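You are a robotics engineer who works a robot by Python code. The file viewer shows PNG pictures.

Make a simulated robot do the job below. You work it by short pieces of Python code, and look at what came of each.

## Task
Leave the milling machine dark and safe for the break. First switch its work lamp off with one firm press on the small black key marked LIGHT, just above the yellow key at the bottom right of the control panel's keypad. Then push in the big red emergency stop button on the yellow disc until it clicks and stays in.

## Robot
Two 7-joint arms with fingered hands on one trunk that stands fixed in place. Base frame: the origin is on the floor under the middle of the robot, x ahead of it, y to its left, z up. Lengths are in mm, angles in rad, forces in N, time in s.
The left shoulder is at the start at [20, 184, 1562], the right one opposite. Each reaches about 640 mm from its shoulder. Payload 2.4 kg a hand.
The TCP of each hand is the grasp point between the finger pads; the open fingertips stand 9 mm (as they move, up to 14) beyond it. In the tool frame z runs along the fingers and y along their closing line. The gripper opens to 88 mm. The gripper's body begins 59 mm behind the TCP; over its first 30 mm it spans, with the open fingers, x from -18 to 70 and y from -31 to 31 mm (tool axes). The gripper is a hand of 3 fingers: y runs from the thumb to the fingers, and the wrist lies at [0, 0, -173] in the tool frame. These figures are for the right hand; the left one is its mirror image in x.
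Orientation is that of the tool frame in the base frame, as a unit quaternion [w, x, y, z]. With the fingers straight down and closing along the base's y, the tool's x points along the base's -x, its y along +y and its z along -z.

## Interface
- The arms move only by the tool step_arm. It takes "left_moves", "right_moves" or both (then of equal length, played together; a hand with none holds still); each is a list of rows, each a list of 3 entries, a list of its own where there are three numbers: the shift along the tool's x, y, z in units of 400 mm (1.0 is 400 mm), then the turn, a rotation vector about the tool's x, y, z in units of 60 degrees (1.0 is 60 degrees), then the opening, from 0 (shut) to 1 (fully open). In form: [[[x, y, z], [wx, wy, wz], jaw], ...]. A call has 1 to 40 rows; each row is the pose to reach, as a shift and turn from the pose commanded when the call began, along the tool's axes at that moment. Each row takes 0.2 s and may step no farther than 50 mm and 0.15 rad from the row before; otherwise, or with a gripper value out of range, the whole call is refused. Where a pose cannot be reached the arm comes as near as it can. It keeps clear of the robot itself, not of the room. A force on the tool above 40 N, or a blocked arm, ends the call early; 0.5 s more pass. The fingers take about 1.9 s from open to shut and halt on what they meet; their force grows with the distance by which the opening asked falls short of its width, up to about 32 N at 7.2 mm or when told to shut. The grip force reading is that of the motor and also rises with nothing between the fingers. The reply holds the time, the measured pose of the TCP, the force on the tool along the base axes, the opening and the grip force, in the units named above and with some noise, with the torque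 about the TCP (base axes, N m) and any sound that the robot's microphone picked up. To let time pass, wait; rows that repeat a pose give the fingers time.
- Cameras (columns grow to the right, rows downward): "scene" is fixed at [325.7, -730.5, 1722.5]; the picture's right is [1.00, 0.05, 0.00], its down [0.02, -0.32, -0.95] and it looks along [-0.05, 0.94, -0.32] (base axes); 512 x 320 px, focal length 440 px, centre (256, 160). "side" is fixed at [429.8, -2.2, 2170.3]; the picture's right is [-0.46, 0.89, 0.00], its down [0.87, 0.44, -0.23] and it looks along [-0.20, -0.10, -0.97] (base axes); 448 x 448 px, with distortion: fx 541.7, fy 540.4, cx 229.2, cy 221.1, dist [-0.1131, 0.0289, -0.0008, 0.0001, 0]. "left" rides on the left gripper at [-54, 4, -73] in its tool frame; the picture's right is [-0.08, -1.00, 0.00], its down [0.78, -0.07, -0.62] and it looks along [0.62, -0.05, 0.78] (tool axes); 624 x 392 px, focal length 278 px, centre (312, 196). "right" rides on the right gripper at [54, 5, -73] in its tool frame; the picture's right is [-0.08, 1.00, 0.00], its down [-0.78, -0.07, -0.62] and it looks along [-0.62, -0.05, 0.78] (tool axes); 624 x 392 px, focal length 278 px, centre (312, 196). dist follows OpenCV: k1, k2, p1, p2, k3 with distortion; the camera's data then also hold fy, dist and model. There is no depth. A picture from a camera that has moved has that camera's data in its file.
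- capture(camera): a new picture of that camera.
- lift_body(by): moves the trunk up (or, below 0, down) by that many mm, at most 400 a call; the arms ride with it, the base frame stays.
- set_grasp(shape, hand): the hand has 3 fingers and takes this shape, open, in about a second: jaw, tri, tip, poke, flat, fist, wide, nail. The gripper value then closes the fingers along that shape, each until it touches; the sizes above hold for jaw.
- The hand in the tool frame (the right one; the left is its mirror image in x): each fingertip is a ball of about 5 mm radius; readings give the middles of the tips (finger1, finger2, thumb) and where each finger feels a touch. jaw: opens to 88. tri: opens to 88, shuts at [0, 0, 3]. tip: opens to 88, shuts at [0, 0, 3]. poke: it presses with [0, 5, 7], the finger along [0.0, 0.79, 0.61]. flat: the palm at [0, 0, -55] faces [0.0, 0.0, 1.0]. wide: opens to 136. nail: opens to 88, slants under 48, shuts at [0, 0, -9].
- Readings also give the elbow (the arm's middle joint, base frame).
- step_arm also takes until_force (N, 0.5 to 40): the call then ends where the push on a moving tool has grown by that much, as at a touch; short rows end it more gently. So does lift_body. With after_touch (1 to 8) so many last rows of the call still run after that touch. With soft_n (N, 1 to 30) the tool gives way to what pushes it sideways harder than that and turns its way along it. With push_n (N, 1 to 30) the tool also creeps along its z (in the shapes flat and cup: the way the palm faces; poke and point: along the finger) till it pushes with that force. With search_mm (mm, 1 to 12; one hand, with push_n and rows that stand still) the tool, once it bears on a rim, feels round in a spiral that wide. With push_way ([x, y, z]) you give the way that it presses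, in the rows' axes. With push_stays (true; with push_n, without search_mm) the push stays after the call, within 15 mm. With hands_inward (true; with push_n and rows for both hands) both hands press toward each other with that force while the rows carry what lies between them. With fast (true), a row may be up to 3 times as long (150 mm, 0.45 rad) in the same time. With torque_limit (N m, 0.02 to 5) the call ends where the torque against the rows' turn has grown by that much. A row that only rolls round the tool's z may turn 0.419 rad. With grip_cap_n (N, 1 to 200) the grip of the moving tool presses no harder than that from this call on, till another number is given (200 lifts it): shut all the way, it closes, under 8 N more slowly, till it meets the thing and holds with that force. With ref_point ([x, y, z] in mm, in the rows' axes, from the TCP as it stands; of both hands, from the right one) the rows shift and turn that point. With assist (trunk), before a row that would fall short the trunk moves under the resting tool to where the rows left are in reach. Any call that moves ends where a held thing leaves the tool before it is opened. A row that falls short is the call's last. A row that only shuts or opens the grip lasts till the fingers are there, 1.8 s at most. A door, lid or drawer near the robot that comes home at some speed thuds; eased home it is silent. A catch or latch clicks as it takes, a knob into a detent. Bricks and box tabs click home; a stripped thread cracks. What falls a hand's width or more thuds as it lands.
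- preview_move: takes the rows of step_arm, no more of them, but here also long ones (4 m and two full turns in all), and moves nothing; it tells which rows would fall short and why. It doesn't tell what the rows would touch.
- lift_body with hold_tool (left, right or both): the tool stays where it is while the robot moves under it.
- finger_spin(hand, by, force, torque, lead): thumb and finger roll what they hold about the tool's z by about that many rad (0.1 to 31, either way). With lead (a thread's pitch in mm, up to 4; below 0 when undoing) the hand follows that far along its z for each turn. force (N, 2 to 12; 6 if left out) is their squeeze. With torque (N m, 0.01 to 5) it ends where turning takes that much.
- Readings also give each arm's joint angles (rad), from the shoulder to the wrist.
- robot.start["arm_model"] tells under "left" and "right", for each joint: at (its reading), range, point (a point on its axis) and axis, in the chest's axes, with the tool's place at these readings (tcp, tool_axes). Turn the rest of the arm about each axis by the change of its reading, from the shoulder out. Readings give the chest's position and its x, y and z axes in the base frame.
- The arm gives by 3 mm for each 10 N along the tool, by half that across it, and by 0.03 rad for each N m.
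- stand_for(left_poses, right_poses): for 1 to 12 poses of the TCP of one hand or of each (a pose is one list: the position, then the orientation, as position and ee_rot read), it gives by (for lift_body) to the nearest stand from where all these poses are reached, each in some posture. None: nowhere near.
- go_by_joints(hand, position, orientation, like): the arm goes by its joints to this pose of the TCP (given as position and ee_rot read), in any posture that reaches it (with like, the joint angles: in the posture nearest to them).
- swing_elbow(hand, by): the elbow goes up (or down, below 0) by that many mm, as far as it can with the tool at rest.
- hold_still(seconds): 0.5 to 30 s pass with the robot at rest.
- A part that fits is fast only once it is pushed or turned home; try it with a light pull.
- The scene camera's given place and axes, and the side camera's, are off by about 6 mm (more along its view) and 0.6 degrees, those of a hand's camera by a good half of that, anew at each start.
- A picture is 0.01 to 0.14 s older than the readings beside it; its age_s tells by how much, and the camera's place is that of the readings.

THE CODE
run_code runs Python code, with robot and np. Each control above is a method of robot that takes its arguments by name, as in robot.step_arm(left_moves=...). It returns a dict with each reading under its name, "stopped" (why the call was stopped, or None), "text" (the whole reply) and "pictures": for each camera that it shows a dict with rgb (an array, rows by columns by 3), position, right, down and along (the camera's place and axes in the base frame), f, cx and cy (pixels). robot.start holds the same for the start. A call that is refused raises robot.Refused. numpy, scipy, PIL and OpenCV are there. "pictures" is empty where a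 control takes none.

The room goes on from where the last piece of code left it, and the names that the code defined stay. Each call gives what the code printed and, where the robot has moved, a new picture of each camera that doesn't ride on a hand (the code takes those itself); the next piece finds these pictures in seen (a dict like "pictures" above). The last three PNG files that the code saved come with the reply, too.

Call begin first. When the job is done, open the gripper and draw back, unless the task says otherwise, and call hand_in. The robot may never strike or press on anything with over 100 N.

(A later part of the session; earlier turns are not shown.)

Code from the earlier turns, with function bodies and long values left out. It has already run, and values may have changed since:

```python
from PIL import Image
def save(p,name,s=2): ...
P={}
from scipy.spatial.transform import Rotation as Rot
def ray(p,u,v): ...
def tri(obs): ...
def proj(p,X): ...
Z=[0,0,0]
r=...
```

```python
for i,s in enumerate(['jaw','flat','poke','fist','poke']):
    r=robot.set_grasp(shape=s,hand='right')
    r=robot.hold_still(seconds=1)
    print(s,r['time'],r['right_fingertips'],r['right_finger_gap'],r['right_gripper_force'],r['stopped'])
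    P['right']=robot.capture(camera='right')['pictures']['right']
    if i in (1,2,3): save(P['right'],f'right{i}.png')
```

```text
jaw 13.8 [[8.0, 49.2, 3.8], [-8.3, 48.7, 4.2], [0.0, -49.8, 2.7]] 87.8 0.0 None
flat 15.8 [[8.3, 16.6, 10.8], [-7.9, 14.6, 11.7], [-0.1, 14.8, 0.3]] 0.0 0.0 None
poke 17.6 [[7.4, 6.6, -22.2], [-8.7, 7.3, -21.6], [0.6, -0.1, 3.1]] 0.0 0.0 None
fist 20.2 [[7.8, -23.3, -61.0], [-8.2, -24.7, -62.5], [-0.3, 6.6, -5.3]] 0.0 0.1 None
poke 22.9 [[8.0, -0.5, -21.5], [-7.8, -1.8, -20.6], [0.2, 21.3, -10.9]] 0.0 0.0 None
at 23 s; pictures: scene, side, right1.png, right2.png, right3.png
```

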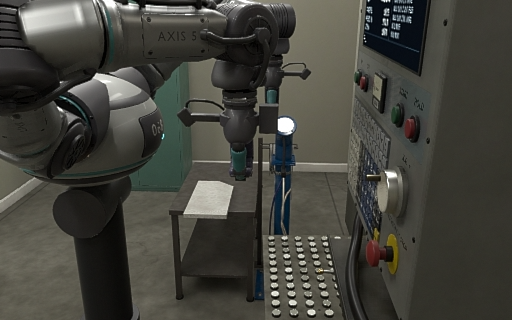

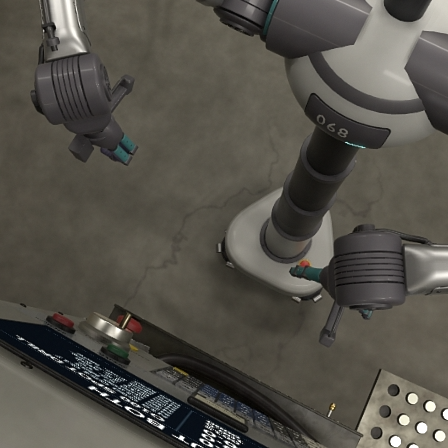

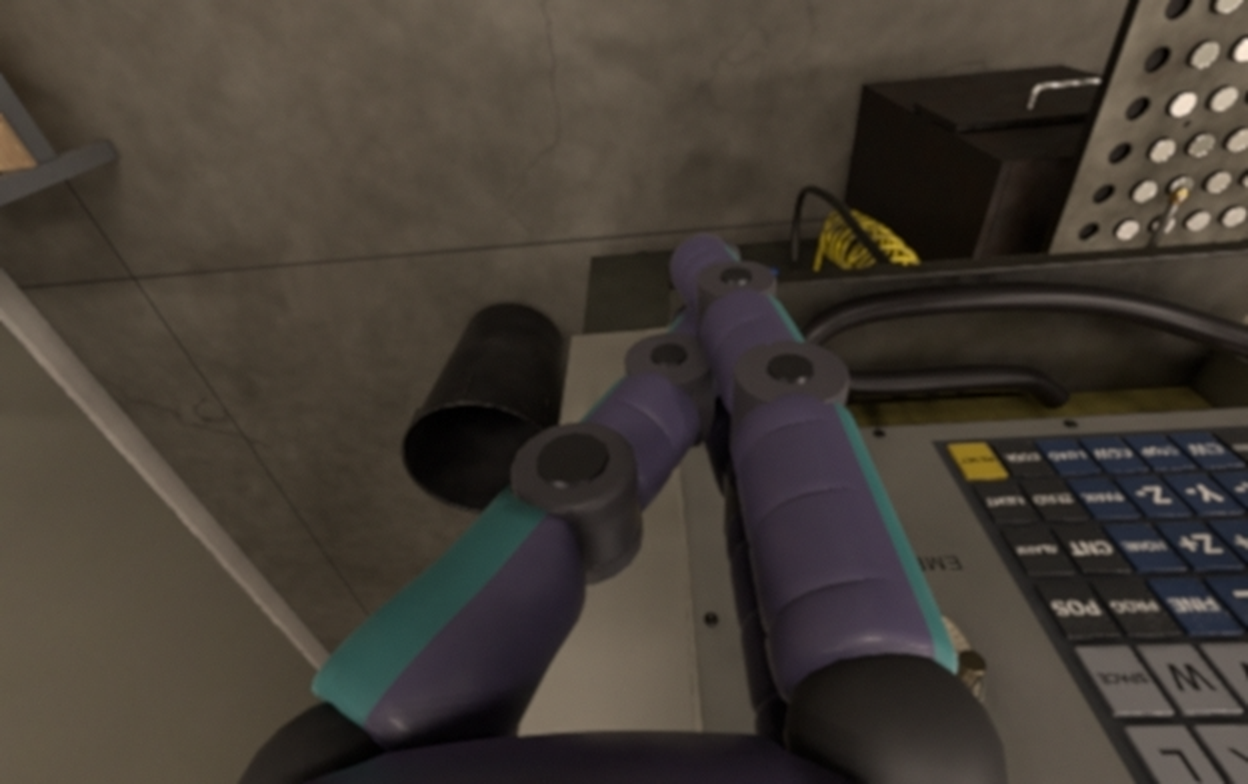

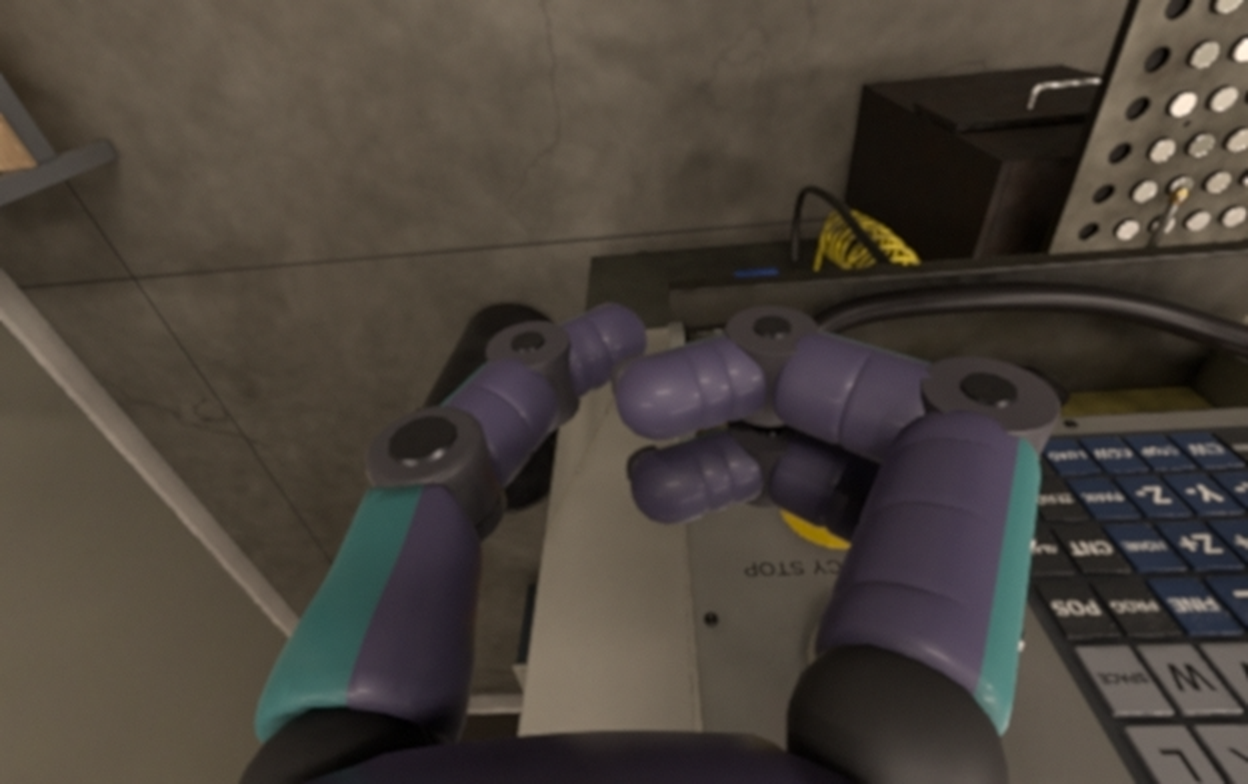

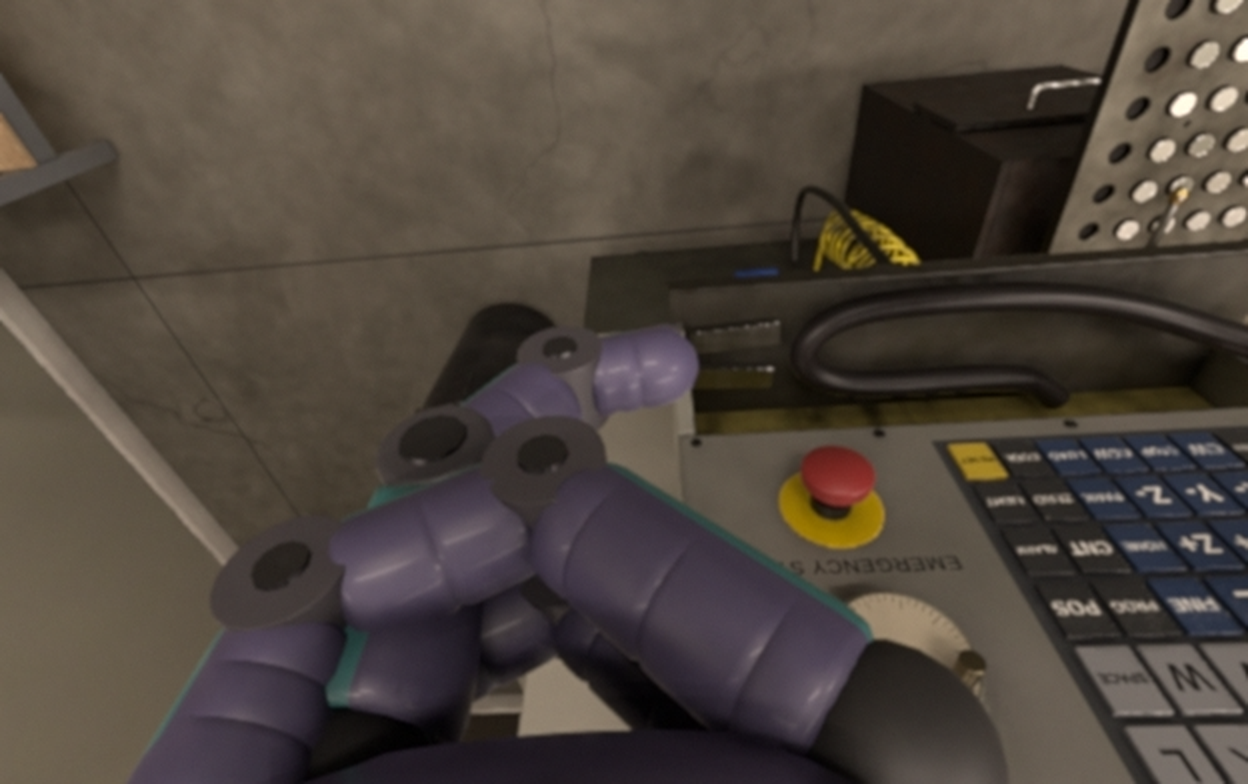

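```python
import cv2
for s in ['jaw','flat','poke']:
    r=robot.set_grasp(shape=s,hand='right')
    r=robot.hold_still(seconds=1)
    print(s,r['time'],r['right_fingertips'])
last=r
def plane(p,u,v,x0=500.):
    o,d=ray(p,u,v);return o+d*(x0-o[0])/d[0]
print('LIGHT',plane(P['right'],1005/2,501/2),'RESET',plane(P['right'],977/2,461/2),'ZERO',plane(P['right'],1052/2,498/2))
print({k:v for k,v in P['side'].items() if k!='rgb'})
def und(u,v):
    K=np.array([[541.7,0,229.2],[0,540.4,221.1],[0,0,1]]);D=np.array([-0.1131,0.0289,-0.0008,0.0001,0])
    q=cv2.undistortPoints(np.array([[[u,v]]],float),K,D)[0,0]
    return P['side']['cx']+q[0]*P['side']['f'],P['side']['cy']+q[1]*P['side']['f']
print('tray corner',tri([(P['right'],670/2,288/2),(P['side'],*und(345/3,912/3))]))
print('handle',tri([(P['scene'],1102/3,533/3),(P['side'],*und(386/3,942/3)),(P['right'],970/2,663/2)]))
def pose(r,h):
    q=r[h+'_ee_rot'];return np.array(r[h+'_position'],float),Rot.from_quat([q[1],q[2],q[3],q[0]])
def mk(x,z):
    z=np.array(z,float);z/=np.linalg.norm(z);x=np.array(x,float);x-=z*(x@z);x/=np.linalg.norm(x)
    return Rot.from_matrix(np.c_[x,np.cross(z,x),z])
def rows_to(p0,R0,wps,jaw=0,ds=25,da=0.1):
    rows=[];pa,Ra=p0,R0
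    for p,R in wps:
        p=np.array(p,float);rv=(Ra.inv()*R).as_rotvec()
        n=max(1,int(np.ceil(max(np.linalg.norm(p-pa)/ds,np.linalg.norm(rv)/da))))
        for i in range(1,n+1):
            pi=pa+(p-pa)*i/n;Ri=Ra*Rot.from_rotvec(rv*i/n)
            rows.append([(R0.inv().apply(pi-p0)/400).tolist(),((R0.inv()*Ri).as_rotvec()/(np.pi/3)).tolist(),jaw])
        pa,Ra=p,R
    return rows
p0,R0=pose(last,'right')
Rdown=mk([0,0,-1],[1,0,0]);Rside=mk([0,1,0],[1,0,0]);Rside2=mk([0,-1,0],[1,0,0]);Rup=mk([0,0,1],[1,0,0])
for nm,w in [('a',[([380,-200,1440],Rdown),([380,-200,1440],Rside),([380,-200,1440],Rup),([400,-70,1390],Rup),([490,-70,1390],Rup)]),
          ('b',[([380,-200,1440],Rdown),([380,-200,1440],Rside2),([380,-200,1440],Rup),([400,-70,1390],Rup),([490,-70,1390],Rup)])]:
    rows=rows_to(p0,R0,w,ds=50,da=0.2)
    print(nm,len(rows),robot.preview_move(right_moves=rows)['text'])
```

```text
jaw 24.8 [[8.6, 48.9, 4.4], [-7.7, 48.9, 2.7], [0.1, -49.8, 3.2]]
flat 26.6 [[7.8, 13.8, 10.3], [-8.0, 13.4, 11.0], [-0.3, 12.4, 1.9]]
poke 28.6 [[7.8, 7.4, -21.8], [-8.1, 6.4, -21.9], [-0.1, 0.8, 2.1]]
LIGHT [ 500.     -45.506 1380.8  ] RESET [ 500.     -45.592 1348.392] ZERO [ 500.     -19.02  1380.571]
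{'position': array([ 429.8,   -2.2, 2170.3]), 'right': array([-0.456,  0.89 ,  0.   ]), 'down': array([ 0.867,  0.444, -0.226]), 'along': array([-0.202, -0.103, -0.974]), 'f': 541.7, 'cx': 229.2, 'cy': 221.1, 'fy': 540.4, 'dist': array([-0.113,  0.029, -0.001,  0.   ,  0.   ]), 'model': 'radial', 'age_s': 0.04}
tray corner (array([ 459.101, -224.546, 1166.914]), [0.1, 0.1])
handle (array([ 454.129, -131.583, 1492.838]), [1.5, 1.7, 0.3])
a 29 right hand would fall short: row 5, 6, 7, 8, 9, 10, 11, 12, 13, 14, 15, 16, 17, 18, 19, 20, 21, 22, 23, 24, 25, 26, 27, 28, 29 (row 5: joint 4 at its end (1 is at the shoulder); short by 9.0 mm and 0.122 rad; another posture of the arm reaches the last pose; with assist the robot looks for a place from which the rows are in reach)
right fingertips at the last pose, as now bent (base frame): [[468.0, -77.0, 1398.0], [468.0, -77.0, 1382.0], [493.0, -71.0, 1390.0]]
b 29 right hand would fall short: row 5, 6, 7, 8, 9, 10, 11, 12, 13, 14, 15, 16, 17, 18, 19, 20, 21, 22, 23, 24 (row 5: joint 4 at its end (1 is at the shoulder); short by 9.0 mm and 0.122 rad; another posture of the arm reaches the last pose; with assist the robot looks for a place from which the rows are in reach)
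right fingertips at the last pose, as now bent (base frame): [[468.0, -77.0, 1398.0], [468.0, -77.0, 1382.0], [493.0, -71.0, 1390.0]]
at 29 s; pictures: scene, side
```

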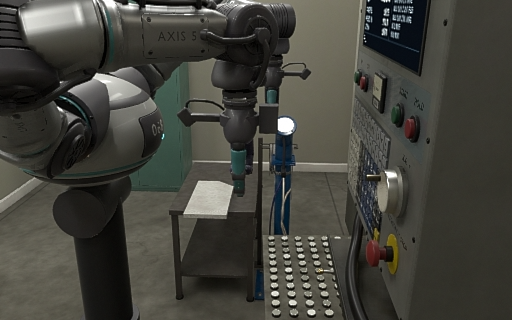

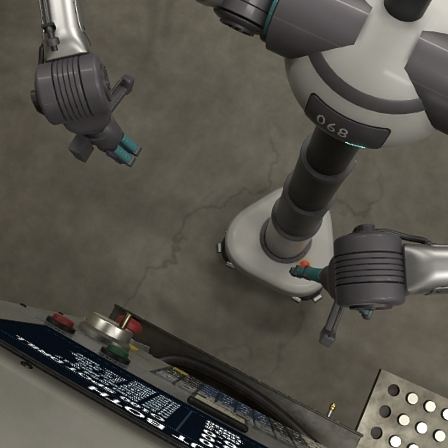

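```python
for nm,w in [('down',[([310,-220,1380],R0),([400,-100,1380],Rdown),([400,-45,1380],Rdown),([495,-45,1380],Rdown),([420,-45,1380],Rdown),([420,-145,1378],Rdown),([475,-145,1378],Rdown)]),
          ('up+',[([310,-220,1380],R0),([400,-100,1380],Rdown),([400,-100,1380],Rside),([400,-45,1380],Rup),([495,-45,1380],Rup)]),
          ('up-',[([310,-220,1380],R0),([400,-100,1380],Rdown),([400,-100,1380],Rside2),([400,-45,1380],Rup),([495,-45,1380],Rup)])]:
    rows=rows_to(p0,R0,w,ds=50,da=0.2)
    print(nm,len(rows),robot.preview_move(right_moves=rows)['text'])
```

```text
down 22 every row is in reach
right fingertips at the last pose, as now bent (base frame): [[453.0, -138.0, 1370.0], [453.0, -138.0, 1386.0], [478.0, -144.0, 1378.0]]
up+ 29 every row is in reach
right fingertips at the last pose, as now bent (base frame): [[473.0, -52.0, 1388.0], [473.0, -52.0, 1372.0], [498.0, -46.0, 1380.0]]
up- 29 right hand would fall short: row 20, 21, 22, 23, 24, 25, 26, 27 (row 20: joint 2, 7 at its end (1 is at the shoulder); short by 9.0 mm and 0.209 rad; another posture of the arm reaches the last pose; with assist the robot looks for a place from which the rows are in reach)
right fingertips at the last pose, as now bent (base frame): [[473.0, -52.0, 1388.0], [473.0, -52.0, 1372.0], [498.0, -46.0, 1380.0]]
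at 29 s; pictures: scene, side
```

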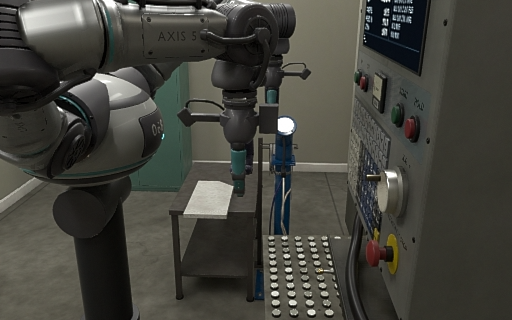

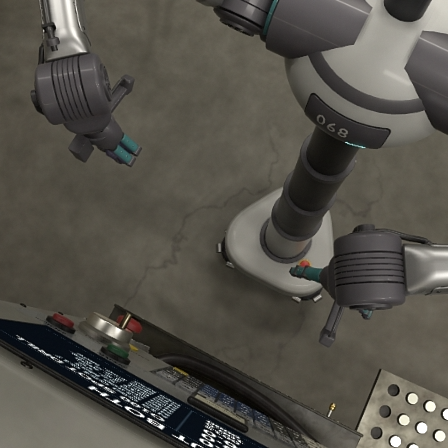

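```python
def brief(r,h='right'):
    print('t',r['time'],'stopped',r['stopped'],'pos',r[h+'_position'],'rot',r[h+'_ee_rot'],'F',r[h+'_wrist_force'],'tips',r[h+'_fingertips'])
    for l in r['text'].split('\n'):
        if not l.startswith(('left_','right_','time','trunk','chest')) or 'touch' in l or (l.startswith(h) and 'mean' in l): print('   ',l)
def go(wps,h='right',jaw=0,ds=25,da=0.1,**kw):
    global last
    p0,R0=pose(last,h)
    rows=rows_to(p0,R0,wps,jaw=jaw,ds=ds,da=da)
    assert len(rows)<=40,len(rows)
    last=robot.step_arm(**{h+'_moves':rows},**kw);brief(last,h);return last
def snap(c,name=None,s=2):
    p=robot.capture(camera=c)['pictures'][c]
    if name: save(p,name,s)
    return p
go([([310,-220,1380],R0)])
go([([400,-100,1380],Rdown)])
print(last['right_joint angles'],last['right_elbow'],last['chest position'])
A1=snap('right','right.png')
```

```text
t 30.3 stopped None pos [309.3, -219.6, 1379.0] rot [0.0, 0.001, 1.0, 0.001] F [-0.1, -0.2, -0.2] tips [[7.8, 7.4, -21.8], [-8.1, 6.4, -21.9], [-0.1, 0.8, 2.1]]
    right joints allow a turn about the tool's z of: [5.411, -2.269]
t 35.3 stopped None pos [400.2, -101.4, 1380.1] rot [0.708, 0.001, 0.706, -0.001] F [0.2, -0.2, 0.4] tips [[7.8, 7.4, -21.8], [-8.1, 6.4, -21.9], [0.0, -0.1, 3.0]]
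    right joints allow a turn about the tool's z of: [6.283, -1.396]
[1.845, -0.195, 0.23, 2.037, 0.255, 1.801, -1.686] [249.3, -134.1, 1599.6] [-0.2, -0.9, 1560.7]
at 35 s; pictures: scene, side, right.png
```

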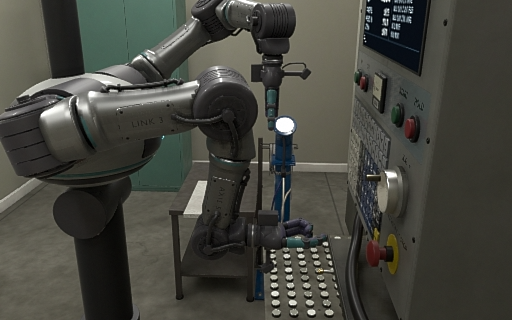

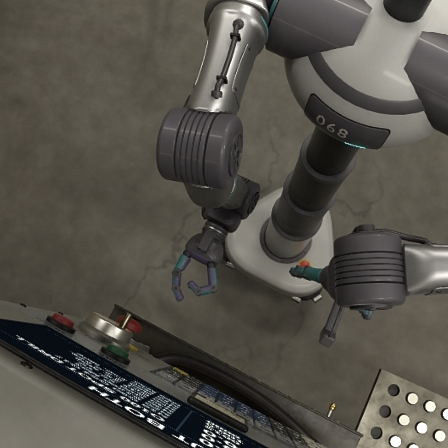

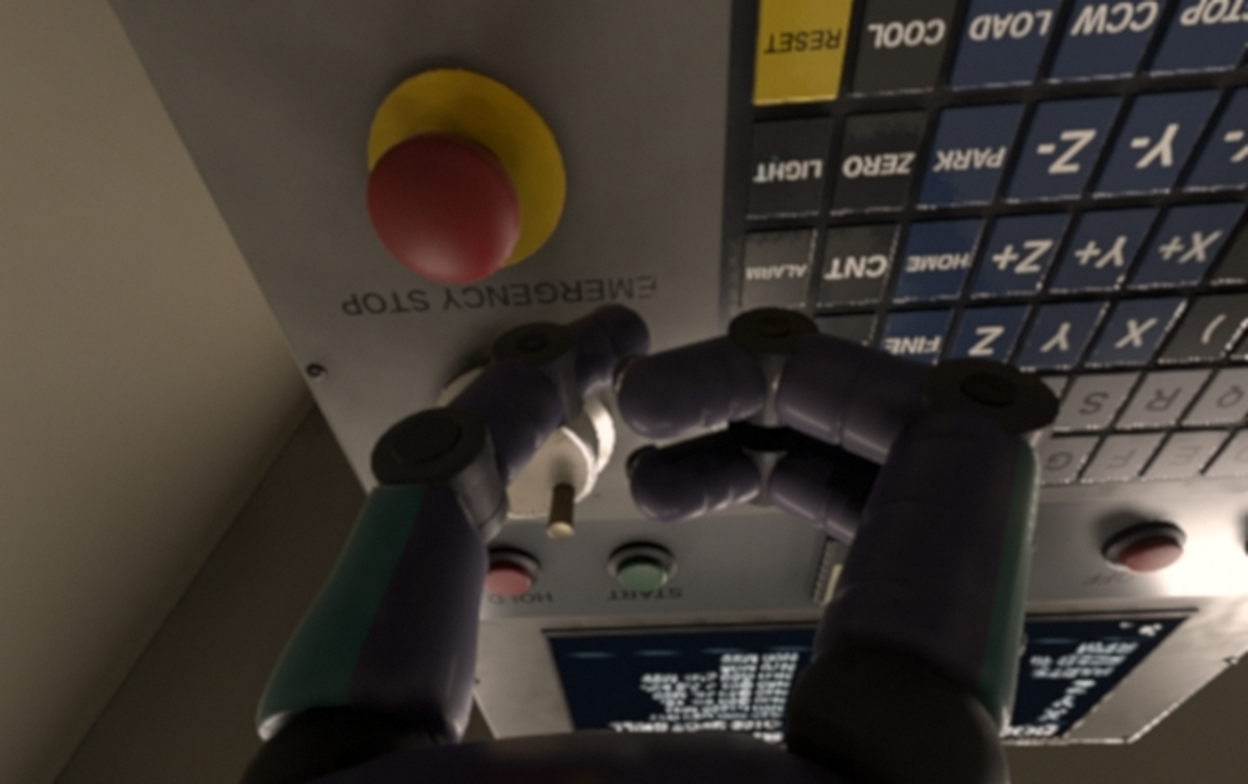

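```python
def crop(p,box,name,s=6,rot=False,gain=1.0):
    a=np.clip(p['rgb'].astype(float)*gain,0,255).astype(np.uint8)
    im=Image.fromarray(a).crop(box);im=im.resize((im.width*s,im.height*s),Image.BICUBIC)
    if rot: im=im.rotate(180)
    im.save(name)
S0=snap('scene');crop(S0,(240,90,340,240),'lamp.png',6)
crop(A1,(360,30,480,130),'k1.png',8,gain=1.8)
go([([420,-45,1400],Rdown)])
A2=snap('right','right.png')
```

```text
t 36.3 stopped None pos [419.6, -43.5, 1399.4] rot [0.707, -0.001, 0.708, 0.001] F [-0.2, 0.2, 0.5] tips [[7.8, 7.4, -21.8], [-8.1, 6.4, -21.9], [0.0, -0.1, 3.0]]
    right joints allow a turn about the tool's z of: [6.283, -1.222]
at 36 s; pictures: scene, side, lamp.png, k1.png, right.png
```

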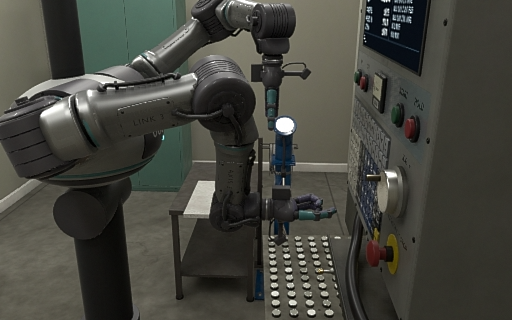

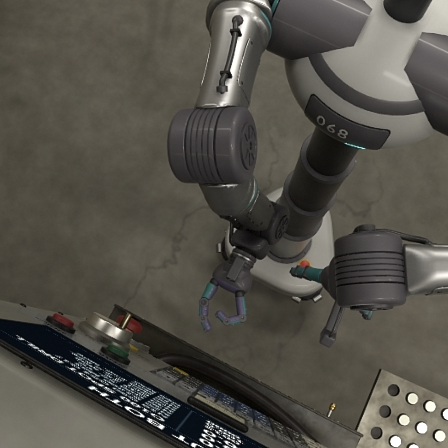

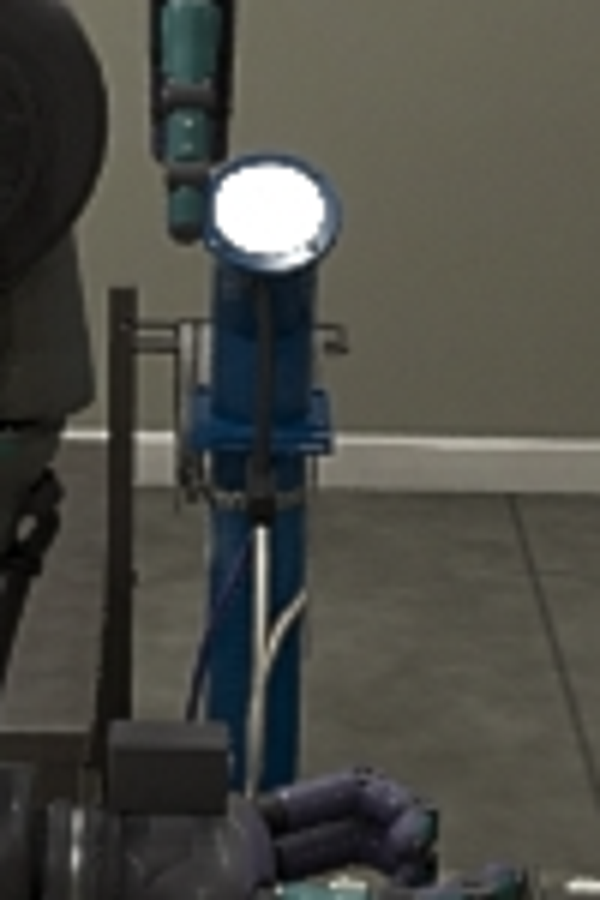

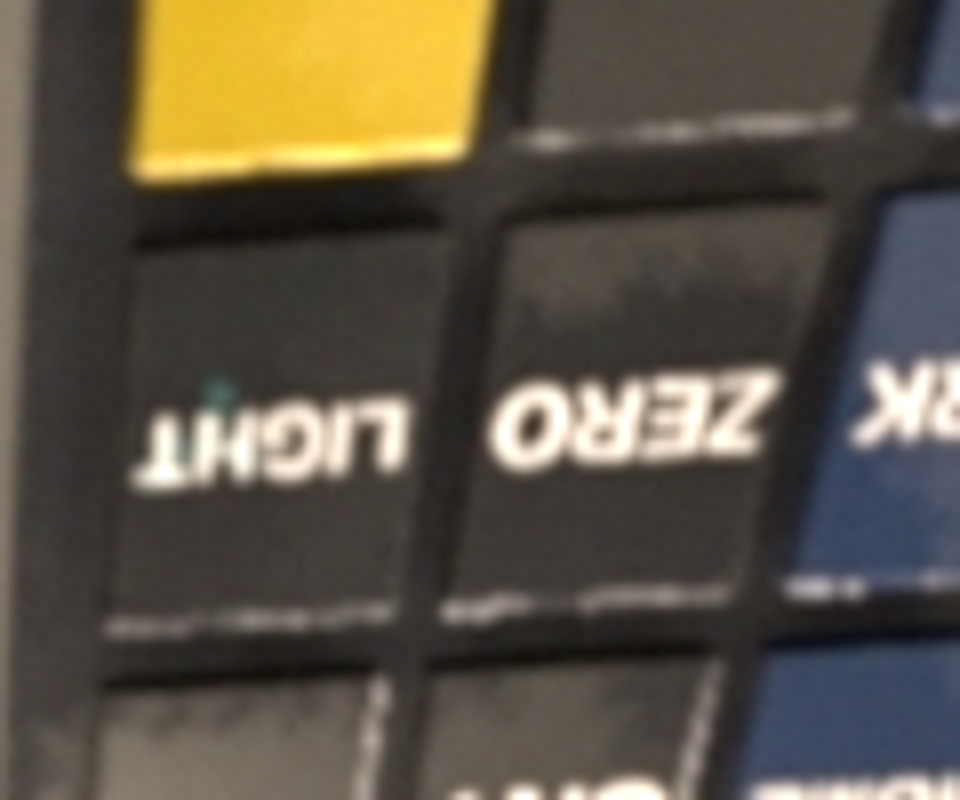

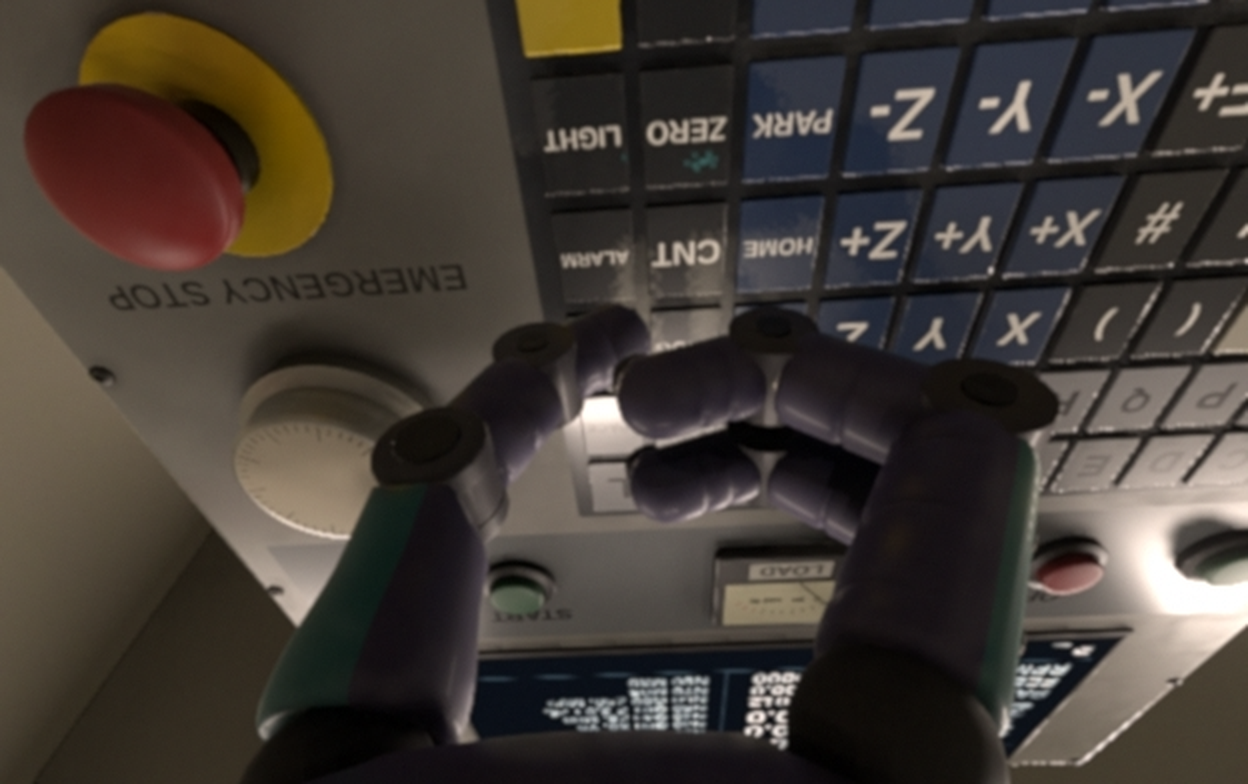

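```python
pts={'LIGHT':((788,169),(583,139)),'ZERO':((879,163),(687,131)),'PARK':((970,158),(792,123)),'ALARM':((778,271),(595,260)),'CNT':((857,267),(686,253)),
'Z-':((1067,151),(903,113)),'Y-':((1154,144),(1007,105)),'Y+':((1100,252),(965,235)),'RESETc1':((753,105),(526,56)),'RESETc2':((837,99),(621,50)),'screw':((317,371),(101,376))}
for k,(a,b) in pts.items():
    print(k,tri([(A1,a[0]/2,a[1]/2),(A2,b[0]/2,b[1]/2)]))
go([([460,-45,1381],Rdown)])
A3=snap('right','right.png');pA3=pose(last,'right')
crop(A3,(250,80,380,210),'k1.png',7,gain=2)
print(proj(A3,pA3[0]+pA3[1].apply([0,0,3])))
```

```text
LIGHT (array([ 497.196,  -52.227, 1381.64 ]), [1.1, 1.1])
ZERO (array([ 496.653,  -26.1  , 1381.933]), [1.0, 1.0])
PARK (array([ 496.424,   -0.23 , 1382.46 ]), [0.8, 0.8])
ALARM (array([ 494.55 ,  -52.872, 1413.184]), [1.1, 1.1])
CNT (array([ 495.442,  -27.086, 1414.043]), [0.8, 0.8])
Z- (array([ 495.591,   26.31 , 1382.426]), [0.7, 0.7])
Y- (array([ 499.417,   53.399, 1383.774]), [0.7, 0.7])
Y+ (array([ 498.868,   52.412, 1417.069]), [0.8, 0.8])
RESETc1 (array([ 498.076,  -63.293, 1363.198]), [0.6, 0.6])
RESETc2 (array([ 496.307,  -40.999, 1363.474]), [0.8, 0.8])
screw (array([ 498.356, -223.292, 1442.202]), [1.0, 1.0])
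t 37.1 stopped None pos [460.9, -45.7, 1381.6] rot [0.706, -0.001, 0.708, 0.001] F [-0.2, -1.9, 0.0] tips [[7.8, 7.4, -21.8], [-8.1, 6.4, -21.9], [0.0, -0.1, 3.0]]
    right joints allow a turn about the tool's z of: [6.283, -1.222]
(np.float64(310.76593148304096), np.float64(184.8579156620974))
at 37 s; pictures: scene, side, right.png, k1.png
```

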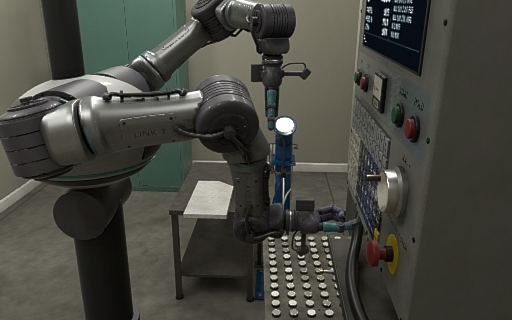

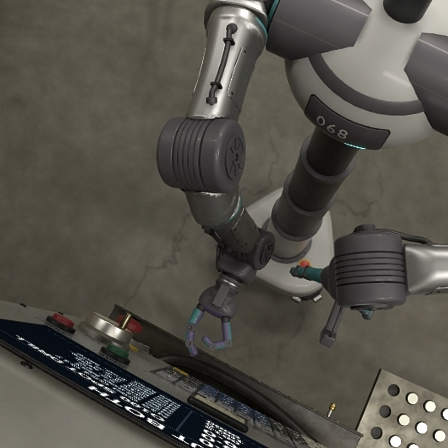

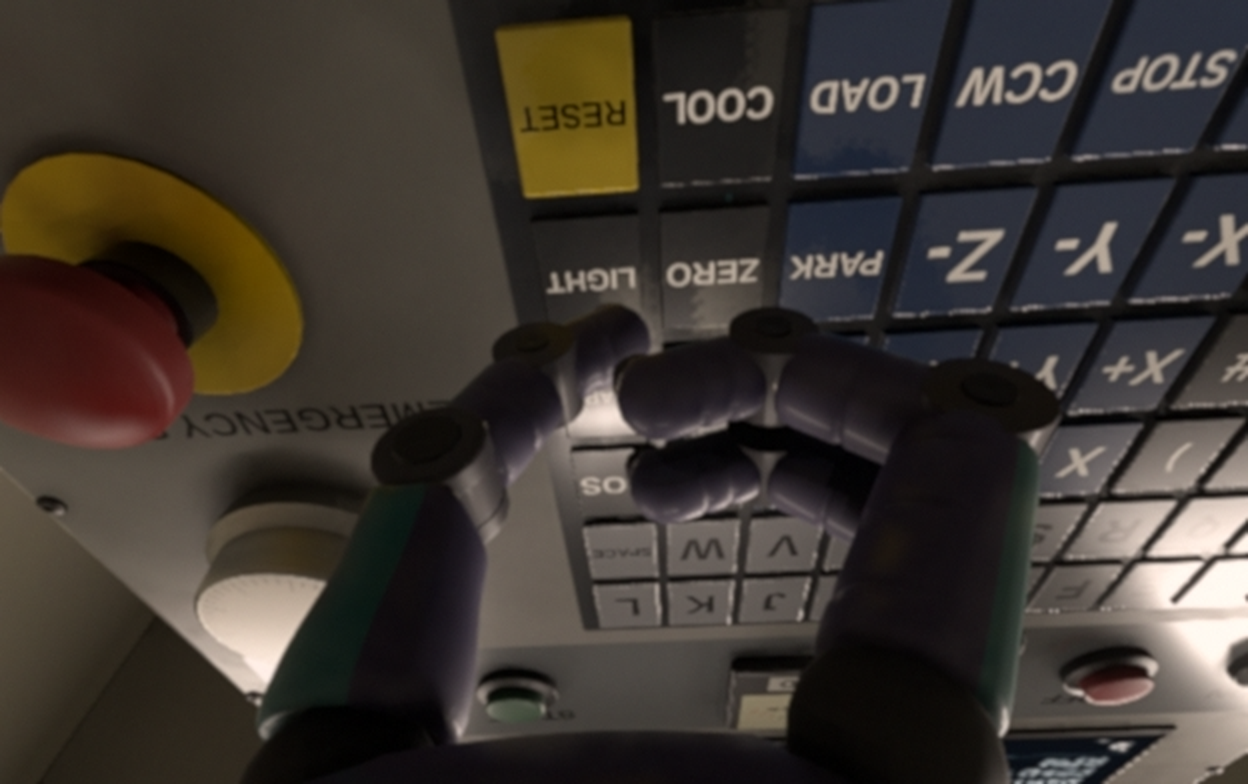

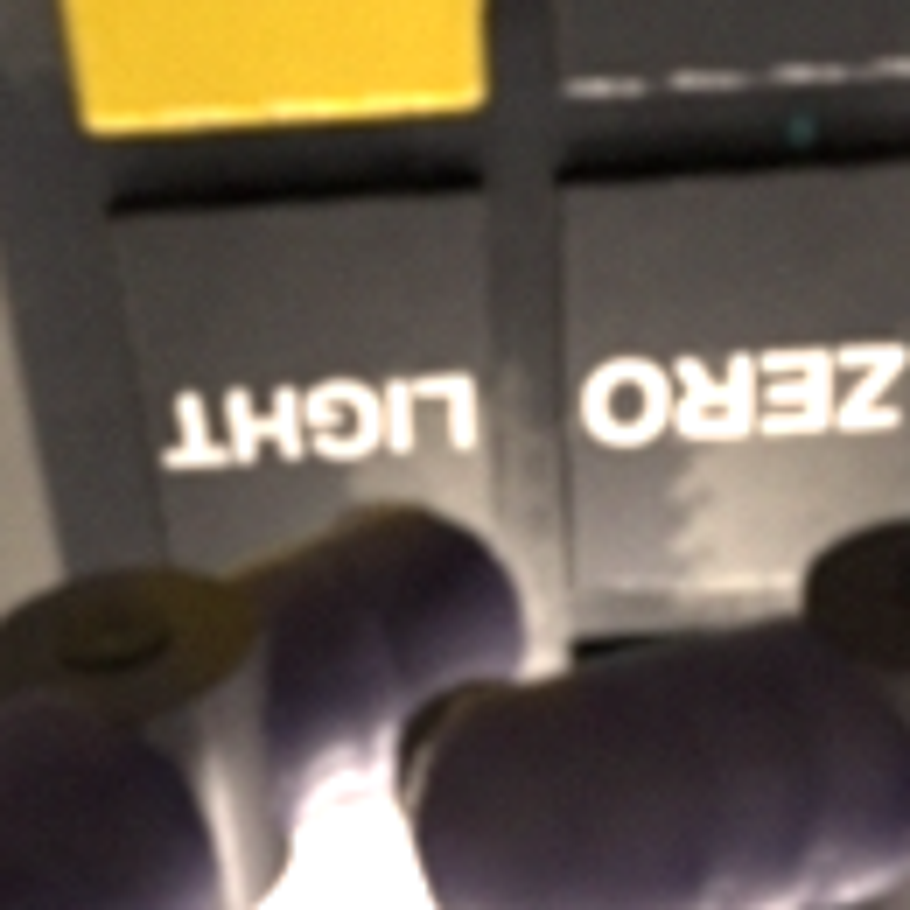

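```python
from scipy.optimize import least_squares
pt,Rt=pA3
c0=Rt.inv().apply(A3['position']-pt);M0=Rt.inv().as_matrix()@np.c_[A3['right'],A3['down'],A3['along']]
print(c0,M0.T)
c0n=np.array([54,5,-73.])
tipobs=[([8,49,3.3],938,274),([0,-50,3],312,367),([0.1,0.2,2.8],614,341),([7.6,7,-22],660,398),([-8.2,6.8,-21.8],668,484),([-0.3,6.6,-5.3],660,365),([8.3,16.6,10.8],703,266),([7.8,9.4,-12.7],671,350)]
def cam(x,c=c0n): return c+x[:3],M0@Rot.from_rotvec(x[3:6]).as_matrix()
def res(x):
    c,M=cam(x);o=[]
    for X,u,v in tipobs:
        d=M.T@(np.array(X)-c);o+=[(312+277.9*d[0]/d[2]-u/2)/2.5,(196+277.9*d[1]/d[2]-v/2)/2.5]
    return np.r_[o,x[:3]/3,x[3:6]/0.005]
s=least_squares(res,np.zeros(6));print(s.x,res(s.x)*2.5)
def fix(p):
    Mw=np.c_[p['right'],p['down'],p['along']];Rw=Mw@M0.T
    q=dict(p);q['position']=p['position']+Rw@s.x[:3];Mn=Mw@Rot.from_rotvec(s.x[3:6]).as_matrix()
    q['right'],q['down'],q['along']=Mn.T;return q
p3={'LIGHT':(592,280),'ZERO':(713,273),'PARK':(837,265),'Z-':(968,256),'Y-':(1088,248),'RESETc1':(524,197),'RESETc2':(638,191),'screw':(52,505)}
for k,c in p3.items():
    a,b=pts[k]
    print(k,tri([(fix(A1),a[0]/2,a[1]/2),(fix(A2),b[0]/2,b[1]/2),(fix(A3),c[0]/2,c[1]/2)]),plane(fix(A3),c[0]/2,c[1]/2,497))
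```

```text
[ 55.105   5.005 -72.531] [[-0.085  0.996 -0.002]
 [-0.779 -0.068 -0.623]
 [-0.621 -0.052  0.782]]
[-4.605  1.05   0.12  -0.     0.     0.001] [-2.535 -1.7    1.16  -2.237 -0.459 -0.181  0.693  0.427 -1.515  1.783
 -2.525  2.18   3.051 -1.001  2.374  0.735 -3.837  0.875  0.1   -0.072
  0.049  0.551]
LIGHT (array([ 497.794,  -51.043, 1386.359]), [1.0, 1.1, 0.1]) [ 497.     -50.936 1385.809]
ZERO (array([ 497.04 ,  -24.937, 1386.625]), [0.9, 1.0, 0.1]) [ 497.     -25.025 1386.462]
PARK (array([ 497.343,    1.246, 1387.303]), [0.7, 0.9, 0.2]) [ 497.       1.109 1386.929]
Z- (array([ 496.739,   28.068, 1387.36 ]), [0.6, 0.8, 0.2]) [ 497.      28.204 1387.288]
Y- (array([ 498.348,   53.734, 1388.248]), [0.7, 0.6, 0.1]) [ 497.      52.599 1387.666]
RESETc1 (array([ 498.518,  -62.192, 1367.751]), [0.4, 0.7, 0.3]) [ 497.     -61.976 1366.96 ]
RESETc2 (array([ 497.171,  -39.742, 1368.114]), [0.6, 0.9, 0.3]) [ 497.     -39.748 1367.751]
screw (array([ 499.735, -223.204, 1447.348]), [0.8, 1.1, 0.2]) [ 497.    -218.35  1444.176]
at 37 s; pictures: none, as the robot has not moved
```

```python
go([([470,-52,1386],Rdown),([481,-52,1386],Rdown)],ds=6)
A4=snap('right','right.png');pA4=pose(last,'right')
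F=fix(A4)
from PIL import ImageDraw
box=(250,100,380,230);sc=7
crop(A4,box,'k1.png',sc,gain=2)
im=Image.open('k1.png');d=ImageDraw.Draw(im)
def mark(X,col):
    u,v=proj(F,X);u=(u-box[0])*sc;v=(v-box[1])*sc;d.ellipse([u-5,v-5,u+5,v+5],outline=col,width=2)
tip=pA4[0]+pA4[1].apply([0,0,3]);print(tip)
mark(tip,'red');mark([497.5,tip[1],tip[2]],'lime')
for y in(-62,-40):
    for z in (1372,1400): mark([497.5,y,z],'cyan')
im.save('k1.png')
```

```text
t 38.3 stopped None pos [483.2, -52.1, 1385.3] rot [0.706, 0.002, 0.708, -0.002] F [-0.3, 0.7, -0.1] tips [[7.8, 7.4, -21.8], [-8.1, 6.4, -21.9], [0.0, -0.1, 3.0]]
    right joints allow a turn about the tool's z of: [6.283, -1.222]
[ 486.2    -52.117 1385.292]
at 38 s; pictures: scene, side, right.png, k1.png
```

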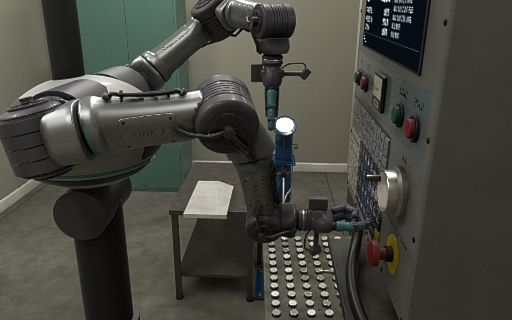

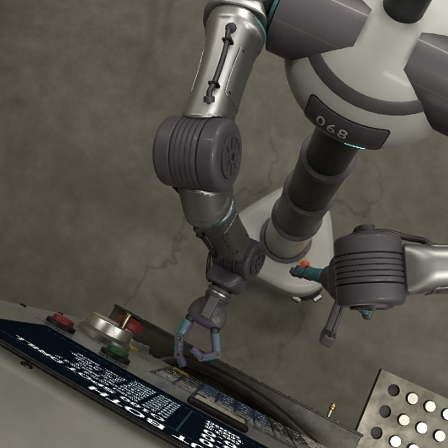

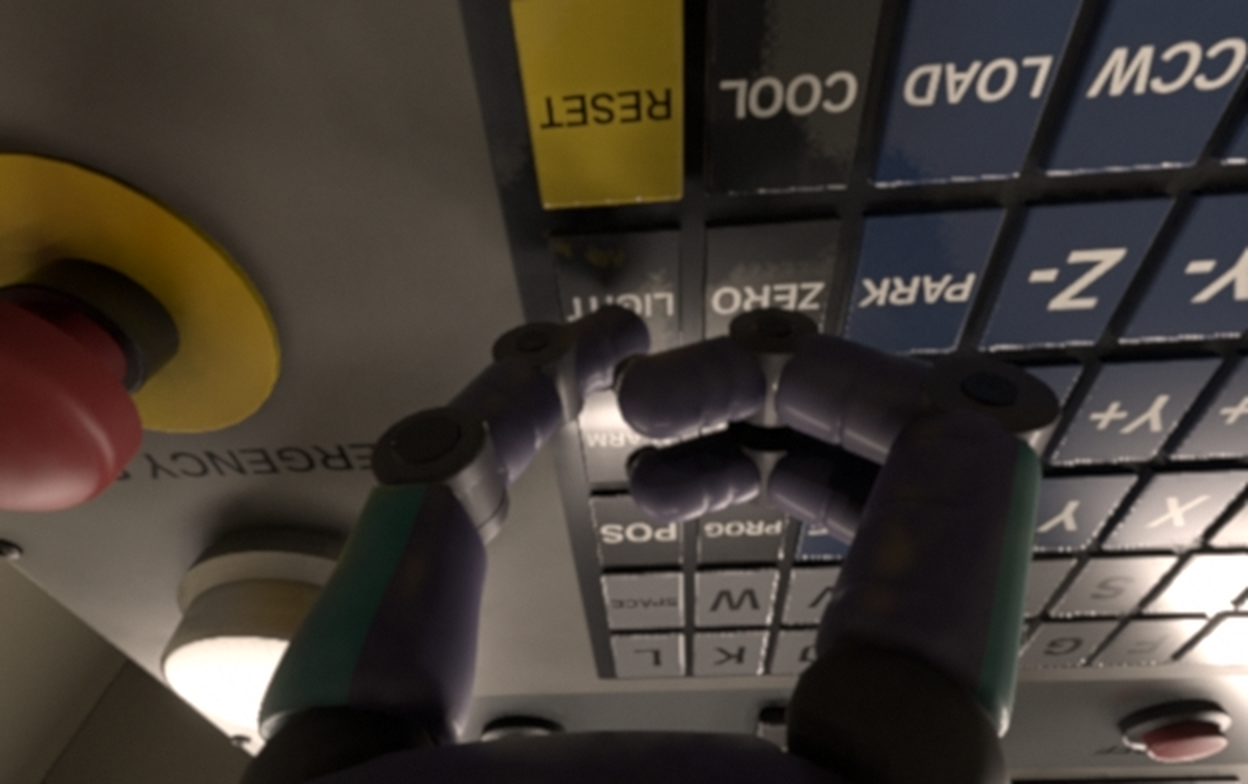

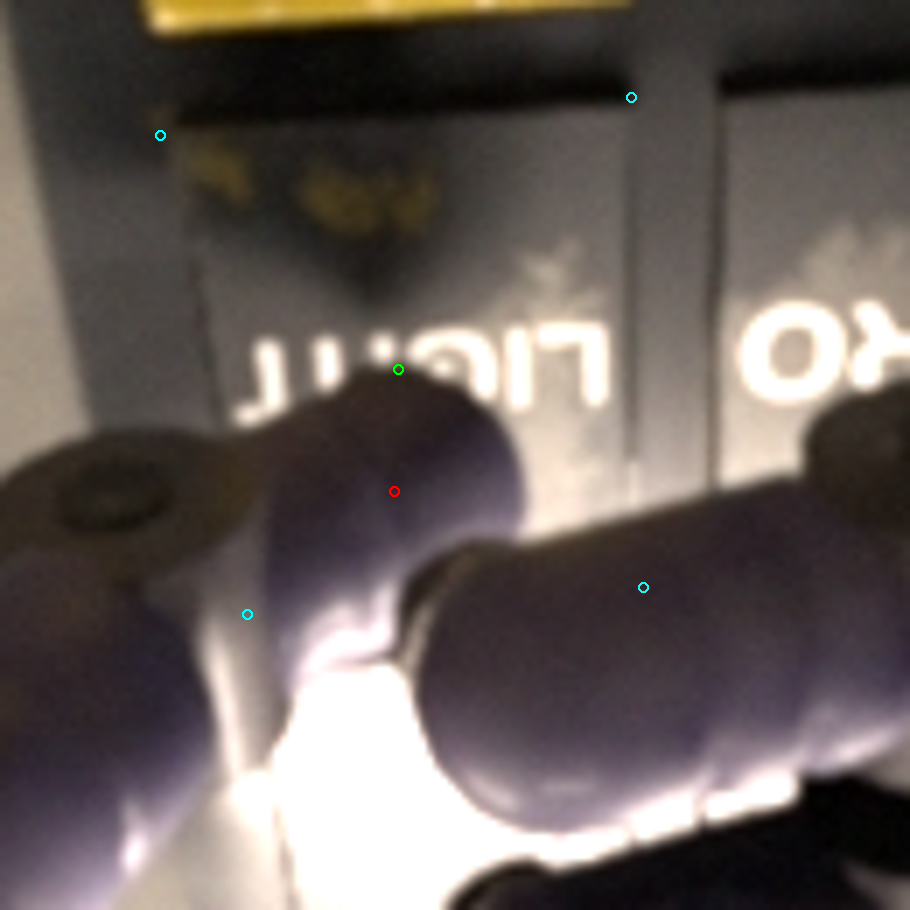

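```python
def lamp():
    p=snap('scene');return float(p['rgb'][120:130,281:290].mean())
def push(mm,step=0.5,**kw):
    global last
    n=max(1,int(np.ceil(abs(mm)/step)))
    last=robot.step_arm(right_moves=[[[0,0,mm*i/n/400],Z,0] for i in range(1,n+1)],**kw);brief(last);return last
last=robot.hold_still(seconds=0.5);brief(last);print('lamp',lamp())
push(8,0.4,until_force=1.5)
last=robot.hold_still(seconds=0.5);brief(last);print('lamp',lamp())
A5=snap('right');crop(A5,box,'k1.png',sc,gain=2)
```

```text
t 38.8 stopped None pos [483.1, -52.1, 1385.4] rot [0.707, 0.001, 0.707, -0.001] F [0.4, -1.3, 0.3] tips [[7.8, 7.4, -21.8], [-8.1, 6.4, -21.9], [0.0, -0.1, 3.0]]
    right_mean force: [-0.11, 0.03, -0.23]
lamp 254.68148148148148
t 43.8 stopped stopped in row 20 (right hand): the force on the tool changed by as much as was asked; the commanded pose now lies on the row's line, as far along as the tool got pos [487.3, -51.7, 1385.3] rot [0.706, 0.001, 0.708, -0.001] F [-1.4, -0.1, 0.2] tips [[7.8, 7.4, -21.8], [-8.1, 6.4, -21.9], [-0.2, 0.9, 3.4]]
    right_touch: [-, -, [0.2, 1.0, 9.1]]
    right joints allow a turn about the tool's z of: [6.283, -1.222]
    stopped in row 20 (right hand): the force on the tool changed by as much as was asked; the commanded pose now lies on the row's line, as far along as the tool got
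t 44.3 stopped None pos [487.3, -51.6, 1385.3] rot [0.707, 0.001, 0.708, -0.001] F [-1.7, 0.6, 0.8] tips [[7.8, 7.4, -21.8], [-8.1, 6.4, -21.9], [-0.2, 0.9, 3.4]]
    right_mean force: [-1.6, -0.04, 0.56]
    right_touch: [-, -, [-0.2, 2.7, 8.6]]
lamp 254.85925925925926
at 44 s; pictures: scene, side, k1.png
```

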